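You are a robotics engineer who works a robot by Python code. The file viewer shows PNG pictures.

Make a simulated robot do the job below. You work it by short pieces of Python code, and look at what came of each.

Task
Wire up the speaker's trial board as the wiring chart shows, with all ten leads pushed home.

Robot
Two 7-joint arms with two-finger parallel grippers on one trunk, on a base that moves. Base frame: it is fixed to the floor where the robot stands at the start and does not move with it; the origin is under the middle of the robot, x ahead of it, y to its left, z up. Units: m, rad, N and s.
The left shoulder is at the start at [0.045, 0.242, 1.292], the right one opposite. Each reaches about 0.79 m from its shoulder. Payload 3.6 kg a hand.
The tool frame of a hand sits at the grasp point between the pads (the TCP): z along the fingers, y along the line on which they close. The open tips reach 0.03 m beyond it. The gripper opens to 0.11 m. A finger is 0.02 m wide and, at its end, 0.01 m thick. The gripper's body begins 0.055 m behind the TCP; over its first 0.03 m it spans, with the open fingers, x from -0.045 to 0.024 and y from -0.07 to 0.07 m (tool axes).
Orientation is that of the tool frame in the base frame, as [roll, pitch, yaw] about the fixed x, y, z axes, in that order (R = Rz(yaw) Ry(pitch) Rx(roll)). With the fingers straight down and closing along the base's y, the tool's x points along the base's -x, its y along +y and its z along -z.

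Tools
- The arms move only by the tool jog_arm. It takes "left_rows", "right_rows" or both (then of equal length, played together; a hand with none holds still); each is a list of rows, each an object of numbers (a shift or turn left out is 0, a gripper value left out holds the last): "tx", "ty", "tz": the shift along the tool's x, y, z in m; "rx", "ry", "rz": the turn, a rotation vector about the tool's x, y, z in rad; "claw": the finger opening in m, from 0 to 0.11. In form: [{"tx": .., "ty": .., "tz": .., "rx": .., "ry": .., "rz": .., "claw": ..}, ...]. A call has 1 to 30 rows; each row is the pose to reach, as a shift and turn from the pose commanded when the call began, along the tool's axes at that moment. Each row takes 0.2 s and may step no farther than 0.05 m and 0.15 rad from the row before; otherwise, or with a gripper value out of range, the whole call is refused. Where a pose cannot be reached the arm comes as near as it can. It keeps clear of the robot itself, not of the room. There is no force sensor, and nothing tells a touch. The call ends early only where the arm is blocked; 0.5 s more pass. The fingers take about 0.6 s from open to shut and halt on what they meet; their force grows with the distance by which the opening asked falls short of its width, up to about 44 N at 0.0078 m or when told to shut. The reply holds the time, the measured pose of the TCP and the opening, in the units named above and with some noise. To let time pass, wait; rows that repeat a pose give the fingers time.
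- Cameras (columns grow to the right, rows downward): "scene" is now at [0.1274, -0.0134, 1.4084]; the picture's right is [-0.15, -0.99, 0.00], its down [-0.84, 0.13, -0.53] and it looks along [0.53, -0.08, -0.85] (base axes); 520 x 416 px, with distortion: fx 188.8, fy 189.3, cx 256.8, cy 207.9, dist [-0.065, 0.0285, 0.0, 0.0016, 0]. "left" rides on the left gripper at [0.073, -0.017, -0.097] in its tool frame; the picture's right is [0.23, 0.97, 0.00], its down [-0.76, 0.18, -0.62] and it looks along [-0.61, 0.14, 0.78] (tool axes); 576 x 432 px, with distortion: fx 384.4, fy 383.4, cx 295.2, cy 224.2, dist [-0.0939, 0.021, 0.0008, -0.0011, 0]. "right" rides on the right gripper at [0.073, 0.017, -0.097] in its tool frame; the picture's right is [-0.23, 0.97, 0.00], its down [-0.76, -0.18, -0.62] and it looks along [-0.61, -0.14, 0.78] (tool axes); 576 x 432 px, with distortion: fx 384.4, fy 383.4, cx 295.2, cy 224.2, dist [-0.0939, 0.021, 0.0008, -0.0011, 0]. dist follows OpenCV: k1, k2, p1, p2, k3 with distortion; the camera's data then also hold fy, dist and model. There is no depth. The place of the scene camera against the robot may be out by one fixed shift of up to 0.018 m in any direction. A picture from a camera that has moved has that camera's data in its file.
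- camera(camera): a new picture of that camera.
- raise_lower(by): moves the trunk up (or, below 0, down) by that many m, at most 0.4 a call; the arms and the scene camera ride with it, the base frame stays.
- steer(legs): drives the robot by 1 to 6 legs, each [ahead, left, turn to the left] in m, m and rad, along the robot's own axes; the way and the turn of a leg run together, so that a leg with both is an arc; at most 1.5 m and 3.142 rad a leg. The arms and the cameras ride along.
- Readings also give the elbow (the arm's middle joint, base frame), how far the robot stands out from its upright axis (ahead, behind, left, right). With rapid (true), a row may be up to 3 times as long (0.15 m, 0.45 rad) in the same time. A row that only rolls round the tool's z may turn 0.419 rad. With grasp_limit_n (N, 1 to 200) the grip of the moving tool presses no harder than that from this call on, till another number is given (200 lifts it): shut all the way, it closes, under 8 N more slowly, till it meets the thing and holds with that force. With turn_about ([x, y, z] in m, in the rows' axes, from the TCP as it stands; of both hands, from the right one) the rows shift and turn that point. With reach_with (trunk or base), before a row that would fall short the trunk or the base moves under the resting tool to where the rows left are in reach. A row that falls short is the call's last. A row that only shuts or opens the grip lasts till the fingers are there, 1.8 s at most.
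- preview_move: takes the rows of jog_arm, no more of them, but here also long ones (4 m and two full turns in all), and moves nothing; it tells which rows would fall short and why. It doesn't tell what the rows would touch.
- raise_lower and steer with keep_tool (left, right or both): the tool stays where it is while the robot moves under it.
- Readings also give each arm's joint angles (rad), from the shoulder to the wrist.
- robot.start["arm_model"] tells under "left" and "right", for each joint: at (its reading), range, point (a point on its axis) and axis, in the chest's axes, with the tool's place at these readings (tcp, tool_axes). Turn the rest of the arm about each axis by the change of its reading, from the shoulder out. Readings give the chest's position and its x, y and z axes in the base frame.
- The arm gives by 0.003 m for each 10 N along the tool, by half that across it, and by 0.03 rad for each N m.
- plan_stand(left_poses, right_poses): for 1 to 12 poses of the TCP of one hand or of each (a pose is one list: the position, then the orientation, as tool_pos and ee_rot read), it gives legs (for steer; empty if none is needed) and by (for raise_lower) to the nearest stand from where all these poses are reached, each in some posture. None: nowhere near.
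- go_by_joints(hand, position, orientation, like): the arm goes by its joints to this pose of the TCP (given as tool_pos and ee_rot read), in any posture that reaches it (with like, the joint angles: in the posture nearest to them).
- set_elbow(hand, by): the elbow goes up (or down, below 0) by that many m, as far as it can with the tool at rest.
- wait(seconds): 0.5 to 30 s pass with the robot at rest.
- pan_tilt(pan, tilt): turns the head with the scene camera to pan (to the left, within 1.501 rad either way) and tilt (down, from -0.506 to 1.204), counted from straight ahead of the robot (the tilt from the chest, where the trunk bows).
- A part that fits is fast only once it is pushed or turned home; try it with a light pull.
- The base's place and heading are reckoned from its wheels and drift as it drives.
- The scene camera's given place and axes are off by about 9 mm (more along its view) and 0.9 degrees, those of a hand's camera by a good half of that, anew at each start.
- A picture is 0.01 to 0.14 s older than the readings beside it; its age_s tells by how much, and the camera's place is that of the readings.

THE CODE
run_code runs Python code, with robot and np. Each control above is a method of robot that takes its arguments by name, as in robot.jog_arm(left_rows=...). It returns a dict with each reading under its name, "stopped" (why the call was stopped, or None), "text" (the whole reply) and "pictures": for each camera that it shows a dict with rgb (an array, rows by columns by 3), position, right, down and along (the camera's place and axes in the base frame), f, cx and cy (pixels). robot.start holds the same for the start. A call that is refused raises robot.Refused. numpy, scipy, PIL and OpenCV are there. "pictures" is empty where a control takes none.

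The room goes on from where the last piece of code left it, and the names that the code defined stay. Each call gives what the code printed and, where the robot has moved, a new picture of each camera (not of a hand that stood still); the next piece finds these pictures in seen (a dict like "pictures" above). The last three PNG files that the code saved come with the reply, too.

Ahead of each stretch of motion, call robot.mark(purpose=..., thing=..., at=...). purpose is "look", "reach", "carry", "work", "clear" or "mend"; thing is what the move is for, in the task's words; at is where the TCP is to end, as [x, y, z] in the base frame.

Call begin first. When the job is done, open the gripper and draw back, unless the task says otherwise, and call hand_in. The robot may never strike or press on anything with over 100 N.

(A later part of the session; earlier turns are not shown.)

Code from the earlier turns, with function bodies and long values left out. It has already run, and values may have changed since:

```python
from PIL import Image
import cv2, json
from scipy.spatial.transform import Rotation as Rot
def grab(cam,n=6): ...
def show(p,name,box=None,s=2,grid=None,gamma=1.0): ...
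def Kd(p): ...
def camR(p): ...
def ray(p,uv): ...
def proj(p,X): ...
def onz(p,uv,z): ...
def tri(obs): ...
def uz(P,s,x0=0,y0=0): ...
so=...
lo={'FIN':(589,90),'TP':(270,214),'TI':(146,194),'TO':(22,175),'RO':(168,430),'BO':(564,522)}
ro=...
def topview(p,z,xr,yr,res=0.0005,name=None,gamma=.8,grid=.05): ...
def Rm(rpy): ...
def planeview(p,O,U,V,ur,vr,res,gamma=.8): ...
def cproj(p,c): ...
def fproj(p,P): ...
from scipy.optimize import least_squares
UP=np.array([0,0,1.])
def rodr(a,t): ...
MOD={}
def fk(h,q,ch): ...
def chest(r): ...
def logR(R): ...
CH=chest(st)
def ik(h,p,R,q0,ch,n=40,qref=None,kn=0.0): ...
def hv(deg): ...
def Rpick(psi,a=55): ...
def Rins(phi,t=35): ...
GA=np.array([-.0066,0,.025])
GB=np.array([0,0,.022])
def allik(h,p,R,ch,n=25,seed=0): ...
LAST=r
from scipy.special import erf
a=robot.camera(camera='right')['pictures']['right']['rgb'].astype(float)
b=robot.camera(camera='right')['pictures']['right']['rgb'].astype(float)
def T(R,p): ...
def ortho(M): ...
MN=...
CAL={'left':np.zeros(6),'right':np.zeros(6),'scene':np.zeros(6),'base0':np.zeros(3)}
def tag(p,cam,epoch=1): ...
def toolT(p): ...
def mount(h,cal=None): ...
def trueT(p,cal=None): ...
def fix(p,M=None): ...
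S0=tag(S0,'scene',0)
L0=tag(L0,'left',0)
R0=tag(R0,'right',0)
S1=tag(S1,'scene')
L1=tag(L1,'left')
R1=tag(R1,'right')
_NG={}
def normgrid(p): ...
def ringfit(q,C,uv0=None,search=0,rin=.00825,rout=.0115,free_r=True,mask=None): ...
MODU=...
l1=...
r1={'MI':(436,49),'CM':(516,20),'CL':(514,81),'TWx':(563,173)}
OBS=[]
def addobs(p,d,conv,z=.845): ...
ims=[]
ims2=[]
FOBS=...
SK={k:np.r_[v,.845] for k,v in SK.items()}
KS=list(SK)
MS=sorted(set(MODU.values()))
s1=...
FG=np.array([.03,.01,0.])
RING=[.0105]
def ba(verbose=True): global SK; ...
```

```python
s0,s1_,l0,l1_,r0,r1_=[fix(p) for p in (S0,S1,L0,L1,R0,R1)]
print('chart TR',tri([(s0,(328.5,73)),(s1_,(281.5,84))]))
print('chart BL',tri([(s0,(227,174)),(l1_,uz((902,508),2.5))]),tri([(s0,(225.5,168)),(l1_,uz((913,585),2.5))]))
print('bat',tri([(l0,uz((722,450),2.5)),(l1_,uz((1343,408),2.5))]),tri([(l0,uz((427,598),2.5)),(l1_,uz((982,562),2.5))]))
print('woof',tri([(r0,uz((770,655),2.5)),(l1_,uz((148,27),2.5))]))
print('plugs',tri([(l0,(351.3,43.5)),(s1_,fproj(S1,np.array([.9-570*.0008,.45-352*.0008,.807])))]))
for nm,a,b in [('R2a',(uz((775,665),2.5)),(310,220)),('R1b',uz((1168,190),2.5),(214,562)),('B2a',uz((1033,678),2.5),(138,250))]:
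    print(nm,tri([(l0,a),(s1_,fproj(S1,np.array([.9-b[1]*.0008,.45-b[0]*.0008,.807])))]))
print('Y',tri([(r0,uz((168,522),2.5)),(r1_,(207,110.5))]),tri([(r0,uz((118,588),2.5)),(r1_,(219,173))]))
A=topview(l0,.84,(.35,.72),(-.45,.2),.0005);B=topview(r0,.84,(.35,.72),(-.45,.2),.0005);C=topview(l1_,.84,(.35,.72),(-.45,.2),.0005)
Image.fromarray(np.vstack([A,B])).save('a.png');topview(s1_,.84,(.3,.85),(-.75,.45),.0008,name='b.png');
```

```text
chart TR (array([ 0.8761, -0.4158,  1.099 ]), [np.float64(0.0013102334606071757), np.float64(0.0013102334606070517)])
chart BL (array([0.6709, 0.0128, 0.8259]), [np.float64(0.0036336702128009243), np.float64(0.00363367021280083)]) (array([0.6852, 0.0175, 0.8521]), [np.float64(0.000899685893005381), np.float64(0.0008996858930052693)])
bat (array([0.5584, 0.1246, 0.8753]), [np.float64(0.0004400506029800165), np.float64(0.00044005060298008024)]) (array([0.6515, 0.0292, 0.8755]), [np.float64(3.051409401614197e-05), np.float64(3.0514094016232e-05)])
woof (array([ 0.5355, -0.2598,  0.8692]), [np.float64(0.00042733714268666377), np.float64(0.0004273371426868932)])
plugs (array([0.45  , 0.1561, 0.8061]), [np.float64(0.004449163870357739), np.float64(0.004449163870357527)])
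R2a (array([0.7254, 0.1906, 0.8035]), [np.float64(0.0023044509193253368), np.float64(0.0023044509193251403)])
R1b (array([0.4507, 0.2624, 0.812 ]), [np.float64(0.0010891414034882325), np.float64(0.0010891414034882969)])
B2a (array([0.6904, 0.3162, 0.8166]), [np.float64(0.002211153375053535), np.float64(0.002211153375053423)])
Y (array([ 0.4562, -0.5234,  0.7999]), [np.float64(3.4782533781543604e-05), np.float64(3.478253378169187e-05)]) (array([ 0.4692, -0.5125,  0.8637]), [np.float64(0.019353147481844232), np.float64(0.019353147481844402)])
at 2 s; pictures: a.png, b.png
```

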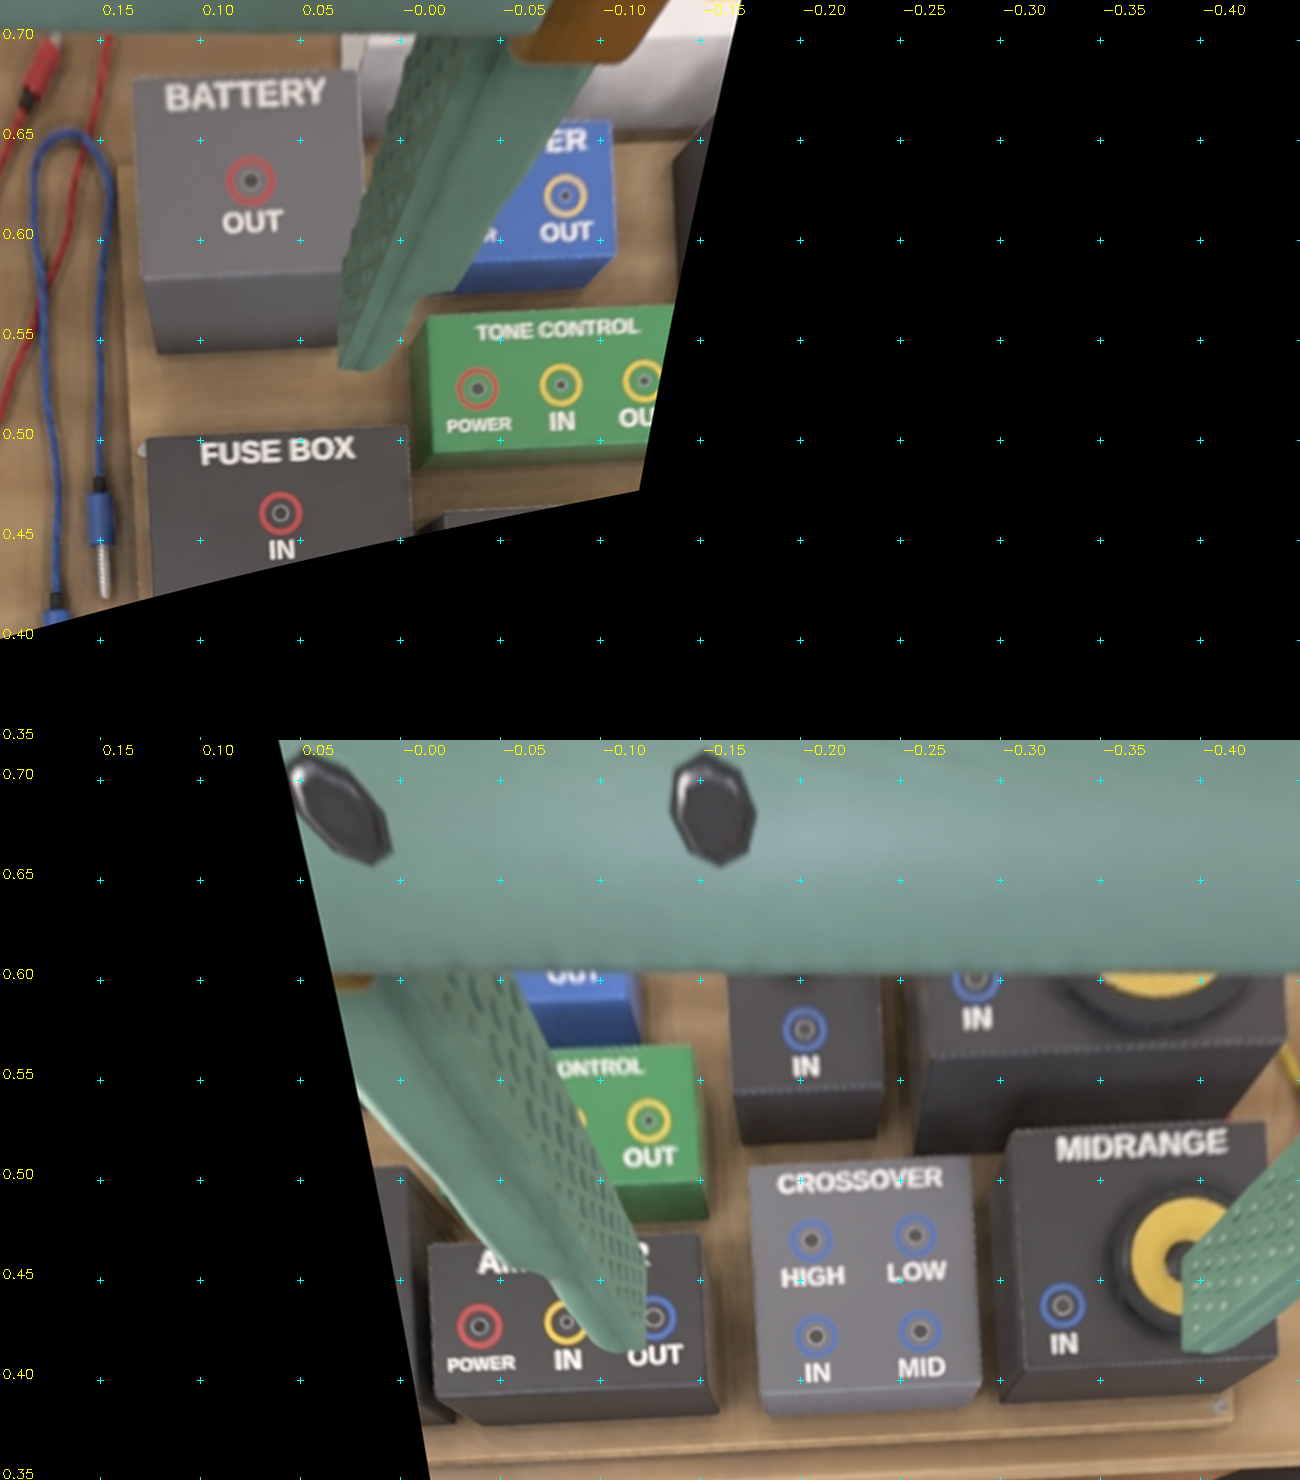

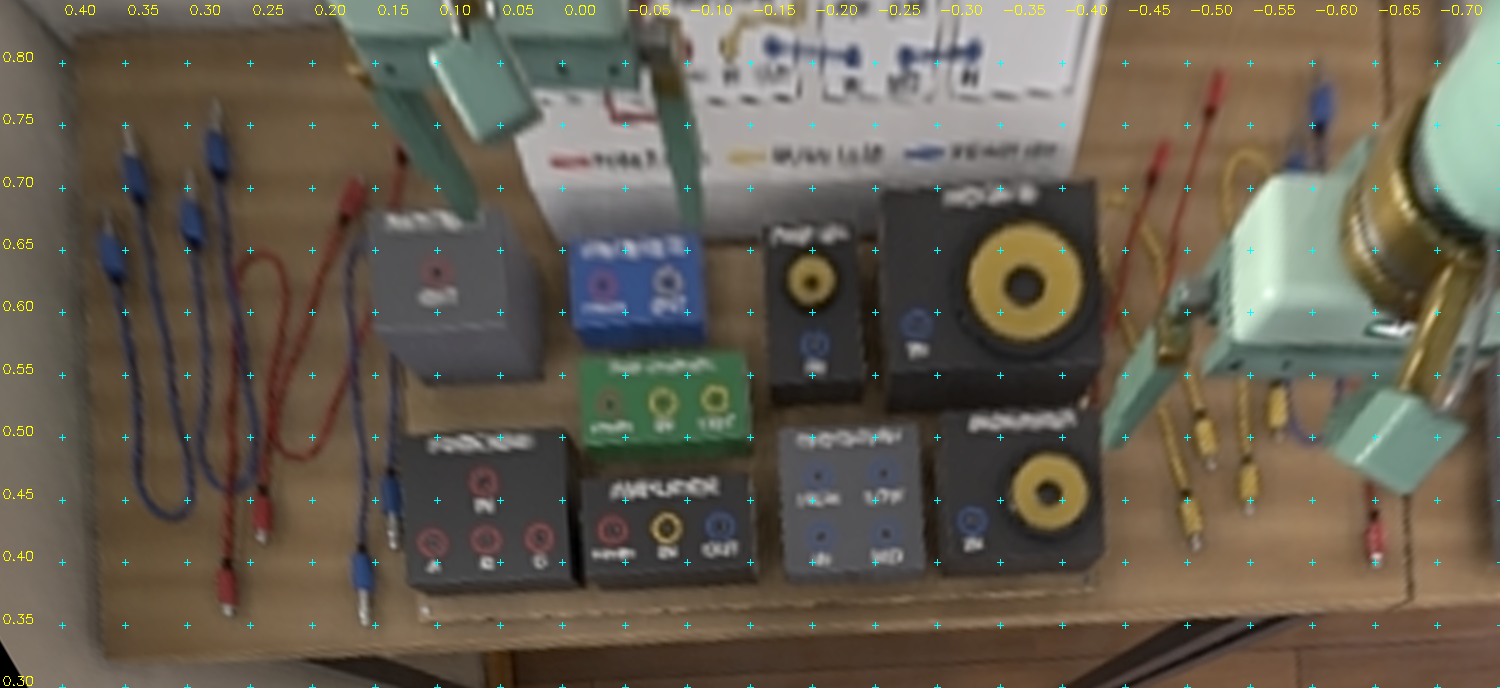

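```python
from scipy.spatial.transform import Slerp
from scipy.ndimage import gaussian_filter1d
TZ=.797
BY=np.radians(2.4);BR=rodr(UP,BY);B0=np.array([.46,-.14,0])
def tob(P): return (P-B0)@BR+B0   # board-aligned coordinates
BOX={'F':(.395,.515,-.005,.13,.842),'A':(.395,.473,-.15,-.012,.841),'T':(.495,.568,-.15,-.015,.839),'R':(.592,.665,-.112,-.015,.837),'B':(.565,.665,.018,.122,.877),'C':(.388,.51,-.29,-.175,.84),'M':(.385,.51,-.425,-.30,.854),'W':(.538,.665,-.24,-.168,.844),'O':(.528,.675,-.418,-.262,.871)}
DONE=[]
def sdf(P,plugs=True):
    Q=tob(P);d={}
    for k,(x0,x1,y0,y1,z) in BOX.items():
        e=np.stack([np.maximum(x0-Q[:,0],Q[:,0]-x1),np.maximum(y0-Q[:,1],Q[:,1]-y1),Q[:,2]-z],1)
        d[k]=np.linalg.norm(np.maximum(e,0),axis=1)+np.minimum(e.max(1),0)
    e=np.stack([.335-Q[:,0],Q[:,2]-TZ],1);d['table']=np.linalg.norm(np.maximum(e,0),axis=1)+np.minimum(e.max(1),0)
    d['wall']=np.where(P[:,2]>1.08,.395,.425)-P[:,1];d['back']=.87-Q[:,0]
    n=np.array([-.8,0,.6]);e=np.stack([(Q-[.68,0,.85])@n,np.maximum(-.43-Q[:,1],Q[:,1]-.02),Q[:,2]-1.11],1);d['chart']=np.linalg.norm(np.maximum(e,0),axis=1)+np.minimum(e.max(1),0)
    if plugs:
        for k in DONE:
            e=np.stack([np.linalg.norm(P[:,:2]-SK[k][:2],axis=1)-.007,P[:,2]-SK[k][2]-.04],1);d['plug'+k]=np.linalg.norm(np.maximum(e,0),axis=1)+np.minimum(e.max(1),0)
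    return d
def handpts(h,w):
    g=lambda a,b,n:np.linspace(a,b,n);out={}
    out['finger']=np.array([(x,s*(w/2+t),z) for s in(-1,1) for x in(-.01,.01) for z in g(-.055,.03,12) for t in (0,.01 if z>.012 else .022)])
    out['body']=np.array([(x,y,z) for x in g(-.045,.024,4) for y in g(-.07,.07,11) for z in(-.055,-.07,-.085,-.11)])
    M=MN[h];out['cam']=np.array([M[:3,3]+M[:3,:3]@[x,y,z] for x in(-.021,0,.021) for y in(-.021,0,.021) for z in(-.025,.003)])
    return out
def clear(h,p,R,w,P=None,skip=()):
    best={}
    pts={k:(v@R.T+p,0) for k,v in handpts(h,w).items()}
    pts['wrist']=(np.array([p-R[:,2]*s for s in(.15,.19)]),.062)
    if P is not None: pts['arm']=(np.array([P[3]+(P[5]-P[3])*s for s in np.linspace(0,1,6)]),.068)
    for k,(X,r) in pts.items():
        d=sdf(X);kk=min((x for x in d if x not in skip),key=lambda x:d[x].min());best[k]=(round(float(d[kk].min()-r),4),kk)
    return best
ST={}
def upd(r):
    global LAST,CH
    LAST=r;CH=chest(r)
    for h in('left','right'):
        ST[h]=dict(p=np.array(r[h+'_tool_pos']),R=Rm(r[h+'_ee_rot']),w=r[h+'_grip_width'],q=np.array(r[h+'_joint angles']),el=np.array(r[h+'_elbow']))
def snap(h,n=3):
    p,_=grab(h,n);p=tag(p,h)
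    if h!='scene':
        M=toolT(p);ST[h]['p'],ST[h]['R']=M[:3,3].copy(),M[:3,:3].copy();p['w']=ST[h]['w']
    return p
def dense(p0,R0,keys,v=.22,w=.68,sm=.25):
    "keys: (p,R[,speed factor]); returns dense poses on a time axis, corners rounded"
    ps=[p0]+[np.array(k[0],float) for k in keys];Rs=[R0]+[k[1] for k in keys];ts=[0]
    for i,k in enumerate(keys):
        f=k[2] if len(k)>2 else 1
        ts.append(ts[-1]+max(np.linalg.norm(ps[i+1]-ps[i])/v/f,np.linalg.norm(logR(Rs[i+1]@Rs[i].T))/w/f,.02))
    pad=2*sm;t=np.arange(-pad,ts[-1]+pad+.005,.01);tc=np.clip(t,0,ts[-1])
    P=np.stack([np.interp(tc,ts,np.array(ps)[:,i]) for i in range(3)],1);Q=Slerp(ts,Rot.from_matrix(np.array(Rs)))(tc).as_quat()
    for i in range(1,len(Q)):
        if Q[i]@Q[i-1]<0: Q[i]*=-1
    if sm>0: P=gaussian_filter1d(P,sm*100,axis=0,mode='nearest',truncate=2);Q=gaussian_filter1d(Q,sm*100,axis=0,mode='nearest',truncate=2)
    return t+pad,P,Q
def plan(h,keys,n=None,start=None,**kw):
    p0,R0=start or (ST[h]['p'],ST[h]['R']);t,P,Q=dense(p0,R0,keys,**kw)
    if n is None: n=max(1,int(np.ceil(t[-1]/.2-.3)))
    ix=np.round(np.arange(1,n+1)/n*(len(t)-1)).astype(int)
    return [(P[i],Rot.from_quat(Q[i]).as_matrix()) for i in ix]
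def sim(h,poses,w=.03,q=None,verbose=True,skip=()):
    q=ST[h]['q'] if q is None else q;worst={};em=0;dq=0;mg=9;lim=MOD[h]['lim']
    for i,(p,R) in enumerate(poses):
        qn,e,P=ik(h,p,R,q,CH);dq=max(dq,np.abs(qn-q).max());q=qn;em=max(em,e);mg=min(mg,np.minimum(q-lim[:,0],lim[:,1]-q).min())
        for k,v in clear(h,p,R,w[i] if np.ndim(w) else w,P,skip).items():
            if k not in worst or v[0]<worst[k][0]: worst[k]=v+(i,)
    if verbose: print(h,'n',len(poses),'err %.4f dq %.2f margin %.2f'%(em,dq,mg),'q',q.round(2),'el',P[3].round(2),worst)
    return q
def rows(h,poses,claw=None):
    p0,R0=ST[h]['p'],ST[h]['R'];out=[]
    for i,(p,R) in enumerate(poses):
        t=R0.T@(p-p0);rv=logR(R0.T@R);d=dict(zip(['tx','ty','tz','rx','ry','rz'],[round(float(x),5) for x in np.r_[t,rv]]))
        c=claw[i] if np.ndim(claw) else claw
        if c is not None: d['claw']=round(float(c),4)
        out.append(d)
    return out
def needrapid(h,poses):
    ps=[(ST[h]['p'],ST[h]['R'])]+poses
    return any(np.linalg.norm(a[0]-b[0])>.0495 or np.linalg.norm(logR(a[1].T@b[1]))>.148 for a,b in zip(ps,ps[1:]))
def pre(**k):
    print('preview:',robot.preview_move(**{h+'_rows':rows(h,ps) for h,ps in k.items()})['text'])
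def go(left=None,right=None,cl=None,cr=None,quiet=False,**kw):
    a={};n=max(len(x) for x in(left,right) if x);rp=False
    for h,ps,c in(('left',left,cl),('right',right,cr)):
        if ps:
            ps=ps+[ps[-1]]*(n-len(ps))
            if np.ndim(c): c=list(c)+[c[-1]]*(n-len(c))
            a[h+'_rows']=rows(h,ps,c);rp|=needrapid(h,ps)
    if rp: kw['rapid']=True
    r=robot.jog_arm(**a,**kw);upd(r)
    if r['stopped']: print('STOPPED',r['stopped'])
    for h,ps in(('left',left),('right',right)):
        if ps:
            rp_=ST[h]['p'].copy();PIC[h]=snap(h)
            if not quiet: print(h,'t',r['t'],'p',ST[h]['p'],'err mm',((ST[h]['p']-ps[-1][0])*1e3).round(1),'rot mrad',(logR(ST[h]['R']@ps[-1][1].T)*1e3).round(1),'w',ST[h]['w'],'q',ST[h]['q'].round(2),'el',ST[h]['el'].round(2),'rd',((rp_-ST[h]['p'])*1e3).round(1))
    extra=[l for l in r['text'].split('\n') if not any(l.startswith(s) for s in('t:','left_','right_','trunk tr','robot x','stands','chest','head'))]
    if extra: print(extra)
    return r
PIC={}
def addview(p,keys=None,search=.003,verbose=True,mincov=.8):
    q=fix(p);H,W=p['rgb'].shape[:2];out=[]
    for k in keys or KS:
        if k in DONE: continue
        c=(SK[k]-q['position'])@camR(q)
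        if c[2]<.05 or np.hypot(c[0],c[1])/c[2]>1.05: continue
        uv=fproj(q,SK[k])
        if not(6<uv[0]<W-6 and 6<uv[1]<H-6) or c[2]>.6 or (q['position'][2]-SK[k][2])/np.linalg.norm(c)<.25: continue
        try: f=ringfit(q,SK[k],search=search,rin=RING[0]*.717,rout=RING[0])
        except Exception as e: continue
        if f and f['cov']>=mincov and f['amp']>45 and abs(f['s']-1)<.1 and f['rms']<.2 and np.linalg.norm(f['C']-SK[k])<search+.004:
            OBS.append(dict(p=p,k=k,uv=f['uv'],w=1.,ang=f['s']*RING[0]/np.linalg.norm(f['C']-q['position'])));out.append((k,((f['C']-SK[k])[:2]*1e3).round(1).tolist(),round(float(f['s']),3)))
    if verbose: print(p['cam'],out)
    return out
upd(LAST)
robot.mark(purpose='reach',thing='leads and trial board',at=[0.53,-0.08,0.95])
r=robot.raise_lower(by=-0.1);upd(r);print(r['text'])
L2,R2,S2=snap('left'),snap('right'),snap('scene');print(ST)
addview(L2,search=.006);addview(R2,search=.006);ba()
```

```text
t: 3.8
left_tool_pos: [0.5276, -0.0807, 0.9534]
left_ee_rot: [3.141, 0.001, -3.137]
left_grip_width: 0.1099
left_joint angles: [2.007, 0.463, -2.103, 1.833, 2.115, -1.33, 1.635]
left_elbow: [0.4214, 0.1583, 1.2609]
right_tool_pos: [0.4095, -0.4297, 0.9562]
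right_ee_rot: [-3.139, -0.003, -3.138]
right_grip_width: 0.1099
right_joint angles: [1.536, 1.079, -1.566, 2.395, -2.325, 1.857, -2.41]
right_elbow: [0.311, -0.7008, 1.1619]
trunk travel left (down, up): [-0.307, 0.457]
robot x, y, heading: [0.0711, -0.2016, -0.0]
stands out: [0.513, 0.312, 0.429, 0.564]
chest position: [0.1185, -0.1986, 1.1941]
chest axes: [[0.9901, 0.0032, -0.1405], [-0.0032, 1.0, 0.0001], [0.1405, 0.0003, 0.9901]]
head pan, tilt: [-0.155, 1.007]
{'left': {'p': array([ 0.5281, -0.0793,  0.9509]), 'R': array([[-1.    , -0.0025,  0.0007],
       [-0.0025,  1.    ,  0.0006],
       [-0.0007,  0.0006, -1.    ]]), 'w': 0.1099, 'q': array([ 2.007,  0.463, -2.103,  1.833,  2.115, -1.33 ,  1.635]), 'el': array([0.4214, 0.1583, 1.2609])}, 'right': {'p': array([ 0.41  , -0.4312,  0.9559]), 'R': array([[-1.    , -0.0041, -0.0018],
       [-0.0041,  1.    , -0.0013],
       [ 0.0018, -0.0013, -1.    ]]), 'w': 0.1099, 'q': array([ 1.536,  1.079, -1.566,  2.395, -2.325,  1.857, -2.41 ]), 'el': array([ 0.311 , -0.7008,  1.1619])}}
left [('TP', [-0.8, 0.4], 1.024), ('TI', [-0.8, 0.4], 1.021), ('TO', [-0.9, 0.4], 1.017), ('RP', [-1.1, 0.3], 1.023), ('RO', [-1.0, 0.5], 1.021), ('TW', [-1.4, 1.4], 1.008)]
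right [('MI', [1.1, -1.3], 1.03)]
px rms [('l', 0.26), ('r', 0.15), ('l', 0.16), ('r', 0.26), ('s', 0.17), ('s', 0.15), ('l', 0.19), ('r', 0.6)]
finger [ 0.7 -0.4  0.  -0.9  0.1 -0.1 -0.6  0.3 -0.3 -0.5 -0.5 -0.4 -0.1  1.2  0.7  1.1]
left [  0.6 -15.1  -9.2  -0.7   0.  -23. ] [1.  0.5 2.1 1.1 1.4 2. ]
right [-3.7  3.6 -1.6  8.  11.1 -2.7] [1.  0.6 2.  2.3 2.1 1.9]
scene [ 10.2  -3.4  -2.7  -0.7   4.7 -12. ] [5.1 5.2 2.7 7.7 7.3 3.5]
base0 [-2.4  0.8  2.2] [0.5 0.9 1.4]
FG [30.3571  9.7231  0.9607] ring 10.8266263536898 z {'A': 849.7, 'B': 879.3, 'C': 841.1, 'F': 843.7, 'M': 856.2, 'O': 870.6, 'R': 836.1, 'T': 838.5, 'W': 841.9} sd [4.6 5.8 2.5 2.7 2.5 5.4 2.5 2.5 2.6]
at 4 s; pictures: scene, right, left
```

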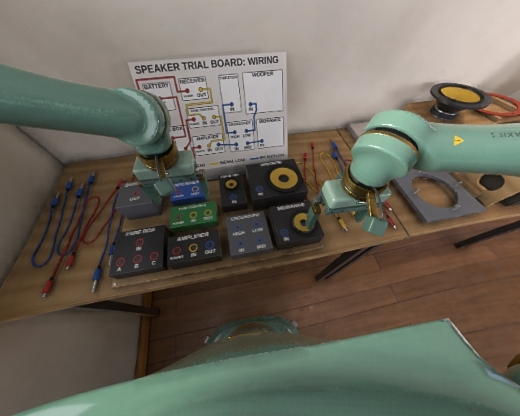

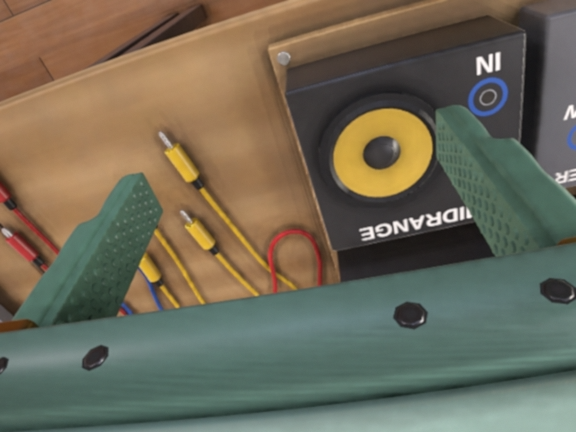

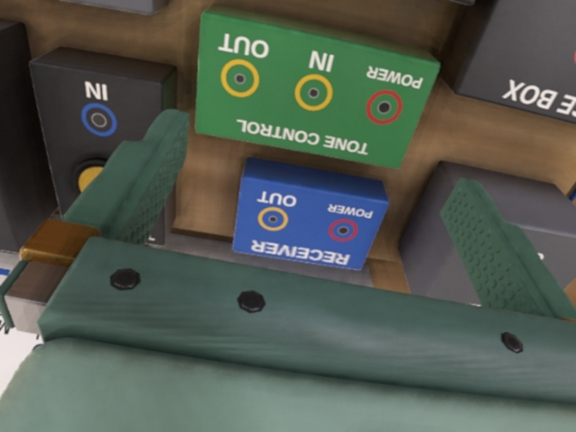

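```python
for i in range(6):
    r=robot.wait(seconds=.5);p=tag(robot.camera(camera='left')['pictures']['left'],'left');M=toolT(p)
    t,R,P,J=fk('left',np.array(r['left_joint angles']),chest(r))
    print(r['t'],r['left_tool_pos'],r['left_ee_rot'],M[:3,3],Rot.from_matrix(M[:3,:3]).as_euler('xyz'),t,r['chest position'],r['robot x, y, heading'],p['age_s'])
print(toolT(L0)[:3,3],toolT(L1)[:3,3],toolT(R0)[:3,3],toolT(R1)[:3,3])
```

```text
4.3 [0.5286, -0.0804, 0.9522] [3.141, -0.001, -3.137] [ 0.529  -0.0801  0.9509] [-3.1409 -0.     -3.138 ] [ 0.5276 -0.0798  0.9512] [0.1194, -0.1993, 1.1936] [0.0711, -0.2016, -0.0] 0.057
4.8 [0.5287, -0.0804, 0.952] [3.141, -0.001, -3.137] [ 0.5292 -0.0801  0.9508] [-3.1409 -0.0002 -3.1381] [ 0.5278 -0.0798  0.951 ] [0.1196, -0.1993, 1.1935] [0.0711, -0.2016, -0.0] 0.033
5.3 [0.5287, -0.0804, 0.952] [3.141, -0.001, -3.137] [ 0.5292 -0.0801  0.9508] [-3.1409 -0.0002 -3.1381] [ 0.5278 -0.0798  0.951 ] [0.1196, -0.1993, 1.1935] [0.0711, -0.2016, -0.0] 0.043
5.8 [0.5287, -0.0804, 0.952] [3.141, -0.001, -3.137] [ 0.5292 -0.0801  0.9507] [-3.1408 -0.0002 -3.138 ] [ 0.5278 -0.0798  0.951 ] [0.1196, -0.1993, 1.1935] [0.0711, -0.2016, -0.0] 0.052
6.3 [0.5287, -0.0803, 0.9519] [3.141, -0.001, -3.137] [ 0.5292 -0.0801  0.9507] [-3.1409 -0.0002 -3.1381] [ 0.5278 -0.0798  0.951 ] [0.1196, -0.1993, 1.1935] [0.0711, -0.2016, -0.0] 0.029
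6.8 [0.5287, -0.0803, 0.9519] [3.141, -0.001, -3.137] [ 0.5292 -0.0801  0.9507] [-3.1409 -0.0003 -3.1381] [ 0.5278 -0.0798  0.951 ] [0.1196, -0.1993, 1.1935] [0.0711, -0.2016, -0.0] 0.038
[0.4601 0.1176 1.0516] [ 0.5293 -0.082   1.0514] [ 0.3408 -0.2321  1.0549] [ 0.4106 -0.4314  1.0541]
at 7 s; pictures: scene
```

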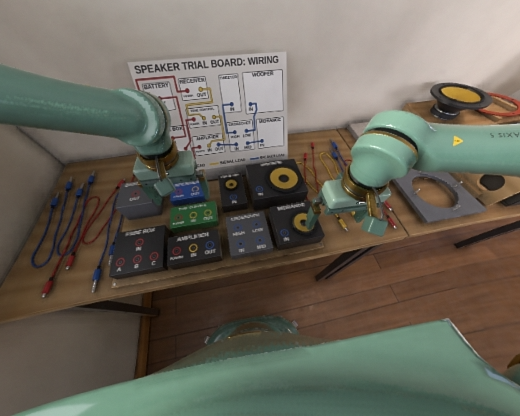

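```python
from scipy.sparse import lil_matrix
upd(r)
OBS[:]=[o for o in OBS if o['p'] is not L2 and o['p'] is not R2]
L2,R2,S2=snap('left'),snap('right'),snap('scene')
addview(L2,search=.006);addview(R2,search=.006)
SLACK=[.0003,.0007]
def ba(verbose=True):
    pics={}
    for o in OBS: pics.setdefault(id(o['p']),(o['p'],[]))[1].append(o)
    G=[(p,np.array([KS.index(o['k']) for o in os]),np.array([o['uv'] for o in os]),np.array([o['w'] for o in os]),np.array([o.get('ang',np.nan) for o in os])) for p,os in pics.values()]
    x0=np.r_[CAL['left'],CAL['right'],CAL['scene'],CAL['base0'],FG,RING[0],np.ravel([SK[k][:2] for k in KS]),[np.mean([SK[k][2] for k in KS if MODU[k]==m]) for m in MS]]
    mi=np.array([MS.index(MODU[k]) for k in KS])
    def un(x): return dict(left=x[:6],right=x[6:12],scene=x[12:18],base0=x[18:21]),x[21:24],x[24],np.c_[x[25:65].reshape(20,2),x[65:][mi]]
    # whiten each view by the covariance that pose slack adds
    def whit(x):
        cal,fg,rg,S=un(x);Ws=[]
        for p,ix,uv,w,ang in G:
            M=trueT(p,cal);c=(S[ix]-M[:3,3])@M[:3,:3];b=cproj(p,c).ravel();J=[];pv=np.array([0,0,.12])
            for i in range(3): e=np.eye(3)[i];J+=[cproj(p,c+e*SLACK[0]).ravel()-b,cproj(p,c+np.cross(e,c-pv)*SLACK[1]).ravel()-b]
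            J=np.array(J).T;C=np.diag(np.repeat((.2/w)**2,2))+J@J.T;l,V=np.linalg.eigh(C);Ws.append(V@np.diag(l**-.5)@V.T)
        return Ws
    Ws=whit(x0)
    def f(x,split=False):
        cal,fg,rg,S=un(x);out=[];o2=[];raw=[]
        for (p,ix,uv,w,ang),Wm in zip(G,Ws):
            M=trueT(p,cal);c=(S[ix]-M[:3,3])@M[:3,:3];e=(cproj(p,c)-uv).ravel();raw.append(e);out.append(Wm@e)
            ok=~np.isnan(ang)
            if ok.any(): o2.append((rg/np.linalg.norm(c[ok],axis=1)/ang[ok]-1)/.015)
        fo=[]
        for h,(fx,fy),uv in FOBS:
            M=mount(h,cal);X=np.array([np.sign(fx)*fg[1],fy+np.sign(fy)*fg[2],fg[0]]);fo.append((cproj(L1,(X-M[:3,3])@M[:3,:3])-uv)/.7)
        pr=np.r_[x[:3]/.005,x[3:6]/.006,x[6:9]/.005,x[9:12]/.006,x[12:15]/.012,x[15:18]/.012,x[18:20]/.01,x[20]/.01,(fg-[.03,.01,0])/[.001,.0005,.001],(rg-.0105)/.001]
        if split: return raw,fo,pr
        return np.concatenate(out+o2+fo+[pr])
    o=least_squares(f,x0,x_scale=1e-3,loss='soft_l1',f_scale=2,max_nfev=15,ftol=1e-5)
    cal,fg,rg,S=un(o.x);CAL.update({k:v.copy() for k,v in cal.items()});FG[:]=fg;RING[0]=rg
    for i,k in enumerate(KS): SK[k]=S[i]
    sd=np.sqrt(np.abs(np.diag(np.linalg.pinv(o.jac.T@o.jac))))
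    if verbose:
        raw,fo,pr=f(o.x,True)
        print('px rms',[(g[0]['cam'][0],len(g[1]),round(float(np.sqrt(np.mean(r**2))),2)) for g,r in zip(G,raw)][-14:])
        print('finger',np.round(np.array(fo).ravel()*.7,1))
        for k,sl in [('left',slice(0,6)),('right',slice(6,12)),('scene',slice(12,18))]: print(k,(CAL[k]*1e3).round(1),(sd[sl]*1e3).round(1))
        print('FG',FG*1e3,'ring',rg*1e3,'z',dict(zip(MS,(o.x[65:]*1e3).round(1).tolist())),'sd',(sd[65:]*1e3).round(1))
ba()
topview(fix(S2),.803,(.3,.85),(-.1,.45),.0005,name='b.png');
```

```text
code10:76: RuntimeWarning: divide by zero encountered in scalar divide
  return dict(uv=fproj(q,np.r_[c,C[2]]),s=s,amp=amp,cov=cov,rms=np.sqrt(np.mean(e**2))/amp,C=np.r_[c,C[2]],col=co[1])
left [('TP', [1.1, -0.6], 1.01), ('TI', [1.1, -0.9], 1.009), ('TO', [1.2, -1.2], 1.004), ('RP', [1.6, -0.5], 1.007), ('RO', [1.8, -0.8], 1.006), ('TW', [1.5, -1.5], 1.002)]
right [('MI', [0.1, 1.7], 0.984)]
px rms [('l', 6, 0.1), ('r', 8, 0.1), ('l', 8, 0.05), ('r', 3, 0.17), ('s', 18, 0.15), ('s', 20, 0.12), ('l', 6, 0.08), ('r', 1, 0.22)]
finger [ 0.1  0.4 -0.1 -0.2  0.3 -0.5 -0.3  0.1 -0.  -0.1 -0.   0.2 -0.3  0.1  0.5 -0. ]
left [  0.4 -12.4  -6.5   8.2  -6.2 -13.8] [1.1 0.6 2.  1.9 3.3 2.4]
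right [-4.8  1.8  0.5 -2.4  8.9 -1.8] [1.  0.7 1.9 3.  2.4 2. ]
scene [ 7.6 -3.3  2.   0.9  8.3 -7.3] [4.6 4.8 2.6 7.3 6.6 3.2]
FG [30.2024  9.5753 -0.1847] ring 10.664004977209492 z {'A': 851.1, 'B': 879.7, 'C': 842.3, 'F': 842.6, 'M': 856.2, 'O': 871.9, 'R': 838.7, 'T': 840.5, 'W': 844.3} sd [4.  4.8 2.5 2.5 2.4 4.5 2.4 2.4 2.4]
at 7 s; pictures: b.png
```

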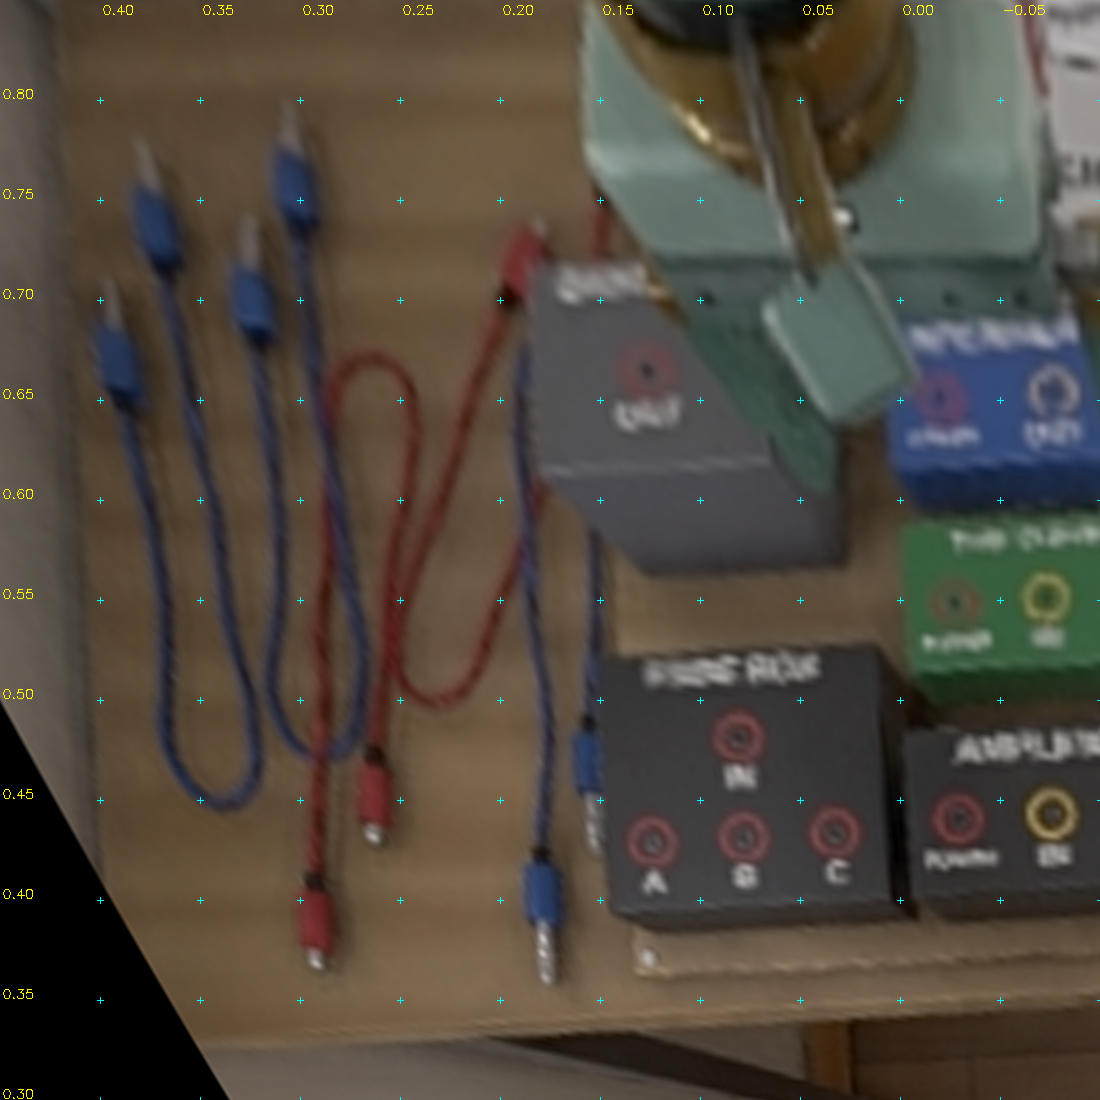

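```python
for k,m in zip('FATRBCMWO',[.843,.852,.841,.839,.88,.843,.857,.845,.872]): BOX[k]=BOX[k][:4]+(m,)
def tcp(G,R,g): return np.array(G,float)-R@g
G=np.array([.408,.179,.804]);Rp=Rpick(199)
pp=tcp(G,Rp,GA);pre1=pp-.03*Rp[:,2]+.04*UP
mid=(np.array([.47,.10,.99]),Rot.from_rotvec(.55*logR(Rp@ST['left']['R'].T)).as_matrix()@ST['left']['R'])
a=plan('left',[mid,(pre1+[0,0,.03],Rp),(pre1,Rp)]);q=sim('left',a,w=np.linspace(.11,.03,len(a)));pre(left=a)
b=plan('left',[(pp,Rp)],start=a[-1]);q=sim('left',b,q=q,skip=('table',))
for phi,t in [(-30,30),(0,30),(-50,30),(-30,15)]:
    Rt=Rins(phi,t);top=tcp([.45,-.06,1.34],Rt,GA)
    c=plan('left',[(pp+[0,0,.06],Rp),(tcp([.44,.16,1.08],Rins(0,0),GA),Rins(0,0)),(top,Rt)],start=b[-1]);q2=sim('left',c,q=q,skip=('table',))
    Ri=Rins(-30);d=plan('left',[(tcp([.5,-.3,1.25],Ri,GA),Ri),(tcp([.5,-.45,1.0],Ri,GA),Ri),(tcp(SK['CL']+[0,0,.07],Ri,GA),Ri),(tcp(SK['CL']+[0,0,.02],Ri,GA),Ri)],start=c[-1]);sim('left',d,q=q2)
for phi in (20,40,60):
    Rb=Rins(phi);g=tcp([.5,-.09,.97],Rb,GB)
    a2=plan('right',[(g-.08*hv(phi),Rb),(g,Rb)]);q=sim('right',a2,w=.06)
    b2=plan('right',[(tcp(SK['WO']+[0,0,.08],Rb,GB),Rb),(tcp(SK['WO']+[0,0,.02],Rb,GB),Rb)],start=a2[-1]);sim('right',b2,q=q)
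```

```text
left n 14 err 0.0811 dq 0.67 margin 0.02 q [ 1.32  1.01 -1.62  1.23  2.84 -2.4   1.49] el [0.31 0.29 1.12] {'finger': (0.0329, 'F', 11), 'body': (0.0273, 'B', 11), 'cam': (0.1235, 'B', 13), 'wrist': (0.075, 'B', 13), 'arm': (0.0211, 'wall', 9)}
preview: left hand would fall short: row 9, 10, 11, 12, 13, 14 (row 9: joint 5 at its end (1 is at the shoulder); short by 0.014 m and 0.052 rad; another posture of the arm reaches the last pose; with reach_with the robot looks for a place from which the rows are in reach)
left n 7 err 0.0679 dq 0.08 margin 0.02 q [ 1.13  0.9  -1.49  1.12  2.84 -2.45  1.49] el [0.32 0.27 1.07] {'finger': (0.017, 'F', 6), 'body': (0.0051, 'F', 6), 'cam': (0.0908, 'B', 6), 'wrist': (0.0416, 'B', 6), 'arm': (0.0335, 'wall', 0)}
left n 22 err 0.0276 dq 0.20 margin 0.02 q [ 2.45  0.75 -1.23  1.9   2.79 -2.16  1.58] el [0.31 0.24 1.36] {'finger': (0.0169, 'F', 1), 'body': (0.0051, 'F', 0), 'cam': (0.0916, 'B', 0), 'wrist': (0.0421, 'B', 0), 'arm': (-0.0137, 'wall', 10)}
left n 24 err 0.0002 dq 0.14 margin 0.08 q [ 1.56  0.15 -1.99  2.05  1.01 -1.49  2.1 ] el [0.45 0.06 1.13] {'finger': (0.0057, 'C', 23), 'body': (0.0588, 'M', 23), 'cam': (0.0644, 'C', 23), 'wrist': (0.0972, 'C', 23), 'arm': (0.0924, 'wall', 0)}
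left n 22 err 0.0272 dq 0.20 margin 0.02 q [ 2.64  0.63 -1.45  1.89  2.82 -2.26  2.14] el [0.3  0.2  1.41] {'finger': (0.0169, 'F', 1), 'body': (0.0051, 'F', 0), 'cam': (0.0917, 'B', 0), 'wrist': (0.0421, 'B', 0), 'arm': (-0.0136, 'wall', 10)}
left n 24 err 0.0000 dq 0.14 margin 0.04 q [ 1.44  0.2  -1.88  2.05  1.01 -1.59  2.01] el [0.44 0.08 1.1 ] {'finger': (0.0057, 'C', 23), 'body': (0.0588, 'M', 23), 'cam': (0.0644, 'C', 23), 'wrist': (0.0972, 'C', 23), 'arm': (0.1225, 'A', 23)}
left n 21 err 0.0247 dq 0.22 margin 0.02 q [ 2.39  0.8  -1.22  1.84  2.83 -2.07  1.13] el [0.32 0.25 1.35] {'finger': (0.0169, 'F', 1), 'body': (0.0051, 'F', 0), 'cam': (0.0917, 'B', 0), 'wrist': (0.0421, 'B', 0), 'arm': (-0.0135, 'wall', 10)}
left n 24 err 0.0000 dq 0.15 margin 0.03 q [ 1.72  0.07 -2.13  2.05  1.   -1.36  2.22] el [0.45 0.04 1.18] {'finger': (0.0057, 'C', 23), 'body': (0.0588, 'M', 23), 'cam': (0.0644, 'C', 23), 'wrist': (0.0972, 'C', 23), 'arm': (0.0794, 'wall', 0)}
left n 22 err 0.0739 dq 0.35 margin 0.02 q [ 2.95  0.66 -1.97  1.87  2.84 -1.73  1.1 ] el [0.23 0.21 1.43] {'finger': (0.0169, 'F', 1), 'body': (0.0051, 'F', 0), 'cam': (0.0916, 'B', 0), 'wrist': (0.0421, 'B', 0), 'arm': (-0.0133, 'wall', 10)}
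left n 24 err 0.0726 dq 0.60 margin 0.02 q [ 1.63  0.12 -2.06  2.05  1.01 -1.43  2.15] el [0.45 0.05 1.15] {'finger': (0.0057, 'C', 23), 'body': (0.0588, 'M', 23), 'cam': (0.0644, 'C', 23), 'wrist': (0.0972, 'C', 23), 'arm': (0.1139, 'wall', 0)}
right n 14 err 0.0000 dq 0.17 margin 0.02 q [ 1.68  0.   -1.7   1.9  -2.81  1.78 -2.07] el [ 0.45 -0.41  1.18] {'finger': (0.0668, 'M', 0), 'body': (0.1517, 'M', 0), 'cam': (0.1518, 'A', 13), 'wrist': (0.1848, 'M', 0), 'arm': (0.2187, 'M', 0)}
right n 11 err 0.0001 dq 0.14 margin 0.02 q [ 1.55  0.62 -1.82  2.06 -2.84  1.34 -2.16] el [ 0.41 -0.6   1.14] {'finger': (0.0076, 'O', 10), 'body': (0.0693, 'O', 10), 'cam': (0.0673, 'M', 10), 'wrist': (0.109, 'O', 10), 'arm': (0.1405, 'M', 10)}
right n 14 err 0.0001 dq 0.13 margin 0.06 q [ 1.57  0.14 -1.6   1.95 -2.75  1.58 -2.42] el [ 0.45 -0.45  1.15] {'finger': (0.0668, 'M', 0), 'body': (0.1517, 'M', 0), 'cam': (0.1523, 'A', 13), 'wrist': (0.1848, 'M', 0), 'arm': (0.2187, 'M', 0)}
right n 11 err 0.0000 dq 0.13 margin 0.11 q [ 1.38  0.73 -1.59  2.02 -2.63  1.15 -2.69] el [ 0.38 -0.63  1.11] {'finger': (0.0076, 'O', 10), 'body': (0.0692, 'O', 10), 'cam': (0.0673, 'M', 10), 'wrist': (0.1042, 'O', 10), 'arm': (0.1347, 'O', 10)}
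right n 16 err 0.0001 dq 0.10 margin 0.10 q [ 1.52  0.24 -1.54  1.93 -2.51  1.35 -2.8 ] el [ 0.44 -0.48  1.13] {'finger': (0.0667, 'M', 0), 'body': (0.1516, 'M', 0), 'cam': (0.1498, 'M', 10), 'wrist': (0.1847, 'M', 0), 'arm': (0.2106, 'M', 14)}
right n 11 err 0.0001 dq 0.20 margin 0.02 q [ 1.76  0.7  -2.06  1.91 -2.06  0.63 -2.97] el [ 0.4  -0.62  1.19] {'finger': (0.0076, 'O', 10), 'body': (0.0692, 'O', 10), 'cam': (0.0634, 'O', 10), 'wrist': (0.0997, 'O', 10), 'arm': (0.1277, 'O', 10)}
at 7 s; pictures: scene
```

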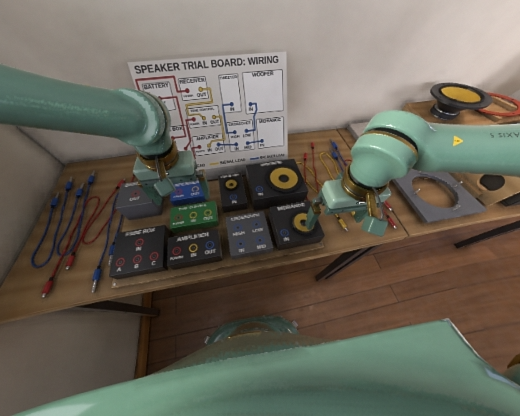

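```python
def ikj3(h,p,R,j3,sgn,ch=None):
    ch=ch or CH;m=MOD[h];Wp=p-R[:,2]*.19
    q=np.array([1.3,.6,j3,1.4,0,sgn*1.,0])
    for i in range(40):
        t,Rc,P,J=fk(h,q,ch);w=t-Rc[:,2]*.19;e=Wp-w
        if np.linalg.norm(e)<1e-4: break
        Jw=np.cross(J[3:].T,w-P).T[:,[0,1,3]];dq=Jw.T@np.linalg.solve(Jw@Jw.T+1e-5*np.eye(3),e);dq*=min(1,.4/np.abs(dq).max());q[[0,1,3]]+=dq;q[3]=max(q[3],.3)
    else: return None
    A=J[3:].T;a5=A[4]*np.sign(A[4]@(P[5]-P[3]));cb=a5@R[:,2]
    c6=(cb-.25)/.75
    if c6<-1: return None
    q[5]=sgn*np.arccos(min(c6,1));t,Rc,P,J=fk(h,q,ch);A=J[3:].T
    def ang(ax,u,v): u=u-ax*(ax@u);v=v-ax*(ax@v);return np.arctan2(ax@np.cross(u,v),u@v)
    q[4]+=ang(A[4],Rc[:,2],R[:,2]);t,Rc,P,J=fk(h,q,ch);q[6]+=ang(J[3:,6],Rc[:,0],R[:,0])
    return q,fk(h,q,ch)[2]
def fam(h,name,G,R,g=GA):
    p=tcp(G,R,g);s='%-5s %-10s'%(h,name)
    for j3 in(-1.0,-1.6,-2.2):
        a=ikj3(h,p,R,j3,1);b=ikj3(h,p,R,j3,-1)
        s+=' | '+('--' if a is None else 'e%s j2 %.1f +%s -%s'%(a[1][3][1:].round(2),a[0][1],a[0][4:].round(1),b[0][4:].round(1)))
    print(s)
np.set_printoptions(linewidth=250)
fam('left','now',ST['left']['p'],ST['left']['R'],0*GA)
fam('left','B1',[.408,.179,.804],Rpick(199));fam('left','R1',[.39,.293,.804],Rpick(180));fam('left','R1b',[.457,.263,.804],Rpick(180))
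fam('left','R2',[.715,.19,.804],Rpick(-25));fam('left','B2',[.695,.322,.804],Rpick(15));fam('left','B3',[.73,.37,.804],Rpick(35))
fam('left','top-',[.45,-.06,1.34],Rins(-30,30));fam('left','top+',[.55,-.0,1.40],Rpick(-20,85))
for k,ph in[('CL',-30),('CL',-60),('FA',-30),('FA',20),('RP',-20),('AP',-30)]: fam('left',k+str(ph),SK[k]+[0,0,.02],Rins(ph))
fam('right','now',ST['right']['p'],ST['right']['R'],0*GA)
fam('right','Y2',[.47,-.56,.804],Rpick(180));fam('right','R3',[.43,-.66,.804],Rpick(180));fam('right','R4',[.75,-.49,.804],Rpick(10));fam('right','B4',[.78,-.62,.804],Rpick(-10))
fam('right','top-',[.45,-.3,1.34],Rins(30,30));fam('right','top+',[.55,-.35,1.40],Rpick(20,85))
for k,ph in[('WO',10),('WO',40),('TI',30),('MI',30),('FC',50)]: fam('right',k+str(ph),SK[k]+[0,0,.02],Rins(ph))
```

```text
left  now        | e[0.16 1.05] j2 0.4 +[-3.   2.5 -3. ] -[ 2.1 -2.5  2.2] | e[0.19 1.16] j2 0.6 +[-2.3  1.8 -2.4] -[ 2.  -1.8  1.8] | e[0.15 1.28] j2 0.4 +[-1.7  1.2 -2.2] -[ 2.1 -1.2  1.6]
left  B1         | e[0.26 1.03] j2 0.8 +[-3.   3.1  2.2] -[-3.1 -3.1  2.1] | e[0.27 1.08] j2 0.9 +[-2.1  2.4  2.8] -[ 2.9 -2.4  1.4] | e[0.26 1.13] j2 0.8 +[-1.6  2.1  2.8] -[ 3.  -2.1  1.1]
left  R1         | -- | e[0.28 1.08] j2 0.9 +[-2.6  2.6  2.1] -[ 2.7 -2.6  1.1] | e[0.27 1.12] j2 0.9 +[-2.   2.2  2.4] -[ 2.7 -2.2  0.8]
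left  R1b        | -- | e[0.2  1.06] j2 0.6 +[-2.8  2.8  1.8] -[ 2.7 -2.8  1.1] | e[0.19 1.08] j2 0.6 +[-2.1  2.5  2. ] -[ 3.  -2.5  0.8]
left  R2         | e[0.27 1.04] j2 0.9 +[-1.4  0.4 -1. ] -[ 2.  -0.4  2.4] | e[0.28 1.09] j2 0.9 +[-0.5  0.2 -1.4] -[ 2.8 -0.2  1.8] | e[0.27 1.13] j2 0.9 +[ 0.7  0.3 -2.4] -[-2.2 -0.3  0.9]
left  B2         | e[0.29 1.05] j2 1.0 +[-3.   0.5  1. ] -[ 0.4 -0.5 -1.9] | e[0.3  1.09] j2 1.1 +[3.1 0.5 1.5] -[ 0.2 -0.5 -1.4] | e[0.29 1.13] j2 1.0 +[2.9 0.5 2.1] -[-0.  -0.5 -0.8]
left  B3         | e[0.25 1.04] j2 0.8 +[-3.1  0.7  1.1] -[ 0.4 -0.7 -1.7] | e[0.25 1.08] j2 0.8 +[-3.   0.6  1.4] -[ 0.5 -0.7 -1.4] | e[0.24 1.11] j2 0.8 +[-2.9  0.6  1.8] -[ 0.5 -0.6 -1. ]
left  top-       | e[0.22 1.34] j2 0.7 +[-2.1  2.4  3.1] -[ 2.9 -2.4  1.8] | e[0.24 1.4 ] j2 0.8 +[-1.6  1.9 -3. ] -[ 2.8 -1.9  1.3] | e[0.22 1.45] j2 0.7 +[-1.1  1.5 -3.1] -[ 2.9 -1.5  0.9]
left  top+       | e[0.31 1.26] j2 1.1 +[-2.4  1.4  0.6] -[ 1.5 -1.4 -1.8] | e[0.31 1.31] j2 1.1 +[-2.3  1.1  0.8] -[ 1.5 -1.1 -1.8] | e[0.3  1.36] j2 1.1 +[-2.2  0.8  1. ] -[ 1.4 -0.8 -1.7]
left  CL-30      | e[0.04 0.9 ] j2 0.1 +[2.5 2.  3. ] -[ 0.7 -2.   1.2] | e[0.09 1.02] j2 0.3 +[ 3.   1.8 -2.4] -[ 1.  -1.8  1.8] | e[0.02 1.2 ] j2 0.0 +[-2.9  1.3 -1.6] -[ 1.  -1.3  2.3]
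left  CL-60      | e[0.1  0.93] j2 0.3 +[-3.1  1.7  2.8] -[ 1.  -1.7  0.7] | e[0.14 1.05] j2 0.4 +[-2.8  1.3 -2.8] -[ 1.  -1.3  1. ] | e[0.09 1.2 ] j2 0.2 +[-2.7  0.8 -2. ] -[ 0.8 -0.8  1.5]
left  FA-30      | e[0.36 1.19] j2 1.6 +[-2.9  0.7 -2.4] -[ 0.6 -0.7  1. ] | e[0.36 1.18] j2 1.6 +[-2.8  0.7 -2.5] -[ 0.6 -0.7  1. ] | e[0.36 1.17] j2 1.6 +[-2.8  0.7 -2.6] -[ 0.7 -0.7  0.9]
left  FA20       | e[0.32 1.06] j2 1.2 +[ 2.7  1.9 -2.2] -[ 0.8 -1.9  2.2] | e[0.33 1.1 ] j2 1.2 +[ 2.7  1.9 -1.9] -[ 0.8 -1.9  2.4] | e[0.32 1.14] j2 1.2 +[ 2.8  1.8 -1.7] -[ 0.8 -1.8  2.6]
left  RP-20      | e[0.23 1.01] j2 0.7 +[-2.9  1.4 -2.9] -[ 1.  -1.4  1.1] | e[0.25 1.1 ] j2 0.8 +[-2.7  1.1 -2.5] -[ 1.  -1.1  1.3] | e[0.23 1.19] j2 0.7 +[-2.7  0.8 -2. ] -[ 0.9 -0.8  1.6]
left  AP-30      | e[0.29 1.01] j2 1.0 +[ 3.   1.6 -2.8] -[ 0.8 -1.6  1.3] | e[0.3  1.08] j2 1.1 +[ 3.1  1.4 -2.4] -[ 0.7 -1.4  1.5] | e[0.29 1.15] j2 1.0 +[ 3.   1.3 -2.1] -[ 0.6 -1.3  1.8]
right now        | e[-0.69  1.08] j2 1.0 +[-2.7  2.3 -2.7] -[ 2.1 -2.3  2.1] | e[-0.7   1.16] j2 1.1 +[-2.3  1.8 -2.4] -[ 2.  -1.8  1.9] | e[-0.69  1.25] j2 1.0 +[-2.1  1.4 -2.2] -[ 1.9 -1.4  1.8]
right Y2         | -- | e[-0.59  1.07] j2 0.6 +[-2.7  2.8  2.1] -[ 2.9 -2.8  1.4] | e[-0.57  1.1 ] j2 0.5 +[-1.9  2.3  2.4] -[ 3.  -2.3  1. ]
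right R3         | -- | e[-0.64  1.08] j2 0.8 +[-2.7  2.7  2. ] -[ 2.8 -2.7  1.2] | e[-0.63  1.11] j2 0.7 +[-2.   2.3  2.3] -[ 2.9 -2.3  0.8]
right R4         | e[-0.62  1.01] j2 0.7 +[-2.8  0.5  0.5] -[ 0.6 -0.5 -2.4] | e[-0.64  1.07] j2 0.8 +[-3.   0.4  1.2] -[ 0.3 -0.4 -1.7] | e[-0.62  1.13] j2 0.7 +[2.9 0.4 2. ] -[-0.1 -0.4 -0.9]
right B4         | e[-0.62  1.03] j2 0.7 +[-2.9  0.5  0.7] -[ 0.5 -0.5 -2.1] | e[-0.63  1.07] j2 0.7 +[-3.   0.5  1.3] -[ 0.4 -0.5 -1.6] | e[-0.62  1.12] j2 0.7 +[-3.1  0.4  1.9] -[ 0.2 -0.4 -1. ]
right top-       | e[-0.59  1.35] j2 0.6 +[-2.1  2.4 -3.1] -[ 2.8 -2.4  1.9] | e[-0.61  1.41] j2 0.7 +[-1.5  1.8 -2.9] -[ 2.7 -1.8  1.3] | e[-0.58  1.47] j2 0.5 +[-1.   1.4 -3.1] -[ 2.9 -1.4  0.9]
right top+       | e[-0.67  1.28] j2 0.9 +[-2.6  1.6  0.6] -[ 1.5 -1.6 -1.6] | e[-0.69  1.34] j2 1.0 +[-2.4  1.2  0.9] -[ 1.4 -1.2 -1.6] | e[-0.67  1.4 ] j2 0.9 +[-2.3  0.9  1.2] -[ 1.3 -0.9 -1.5]
right WO10       | e[-0.55  0.97] j2 0.5 +[ 2.8  2.  -2.9] -[ 1.  -2.   1.6] | e[-0.59  1.09] j2 0.6 +[-3.1  1.7 -2.2] -[ 1.1 -1.7  1.9] | e[-0.55  1.22] j2 0.4 +[-2.8  1.3 -1.6] -[ 1.1 -1.3  2.2]
right WO40       | e[-0.61  1.01] j2 0.6 +[-2.9  1.5  3.1] -[ 1.2 -1.5  0.9] | e[-0.63  1.11] j2 0.8 +[-2.6  1.1 -2.7] -[ 1.1 -1.1  1.1] | e[-0.6   1.21] j2 0.6 +[-2.6  0.8 -2.2] -[ 1.  -0.8  1.4]
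right TI30       | e[-0.39  0.93] j2 -0.1 +[2.6 1.9 3.1] -[ 0.6 -1.9  1.1] | e[-0.44  1.04] j2 0.1 +[-3.1  1.6 -2.4] -[ 1.  -1.6  1.7] | e[-0.38  1.21] j2 -0.1 +[-2.6  1.1 -1.6] -[ 1.1 -1.1  2.1]
right MI30       | e[-0.66  0.99] j2 0.9 +[ 3.   1.7 -2.9] -[ 0.9 -1.7  1.3] | e[-0.68  1.07] j2 1.0 +[ 3.   1.5 -2.4] -[ 0.8 -1.5  1.6] | e[-0.66  1.15] j2 0.8 +[ 3.   1.4 -2. ] -[ 0.7 -1.4  1.9]
right FC50       | e[-0.31  0.91] j2 -0.4 +[2.4 1.8 2.7] -[ 0.4 -1.8  0.7] | e[-0.37  1.01] j2 -0.1 +[ 3.1  1.6 -2.7] -[ 0.9 -1.6  1.5] | e[-0.29  1.22] j2 -0.4 +[-2.6  0.9 -1.6] -[ 1.1 -0.9  2. ]
at 7 s; pictures: none, as the robot has not moved
```

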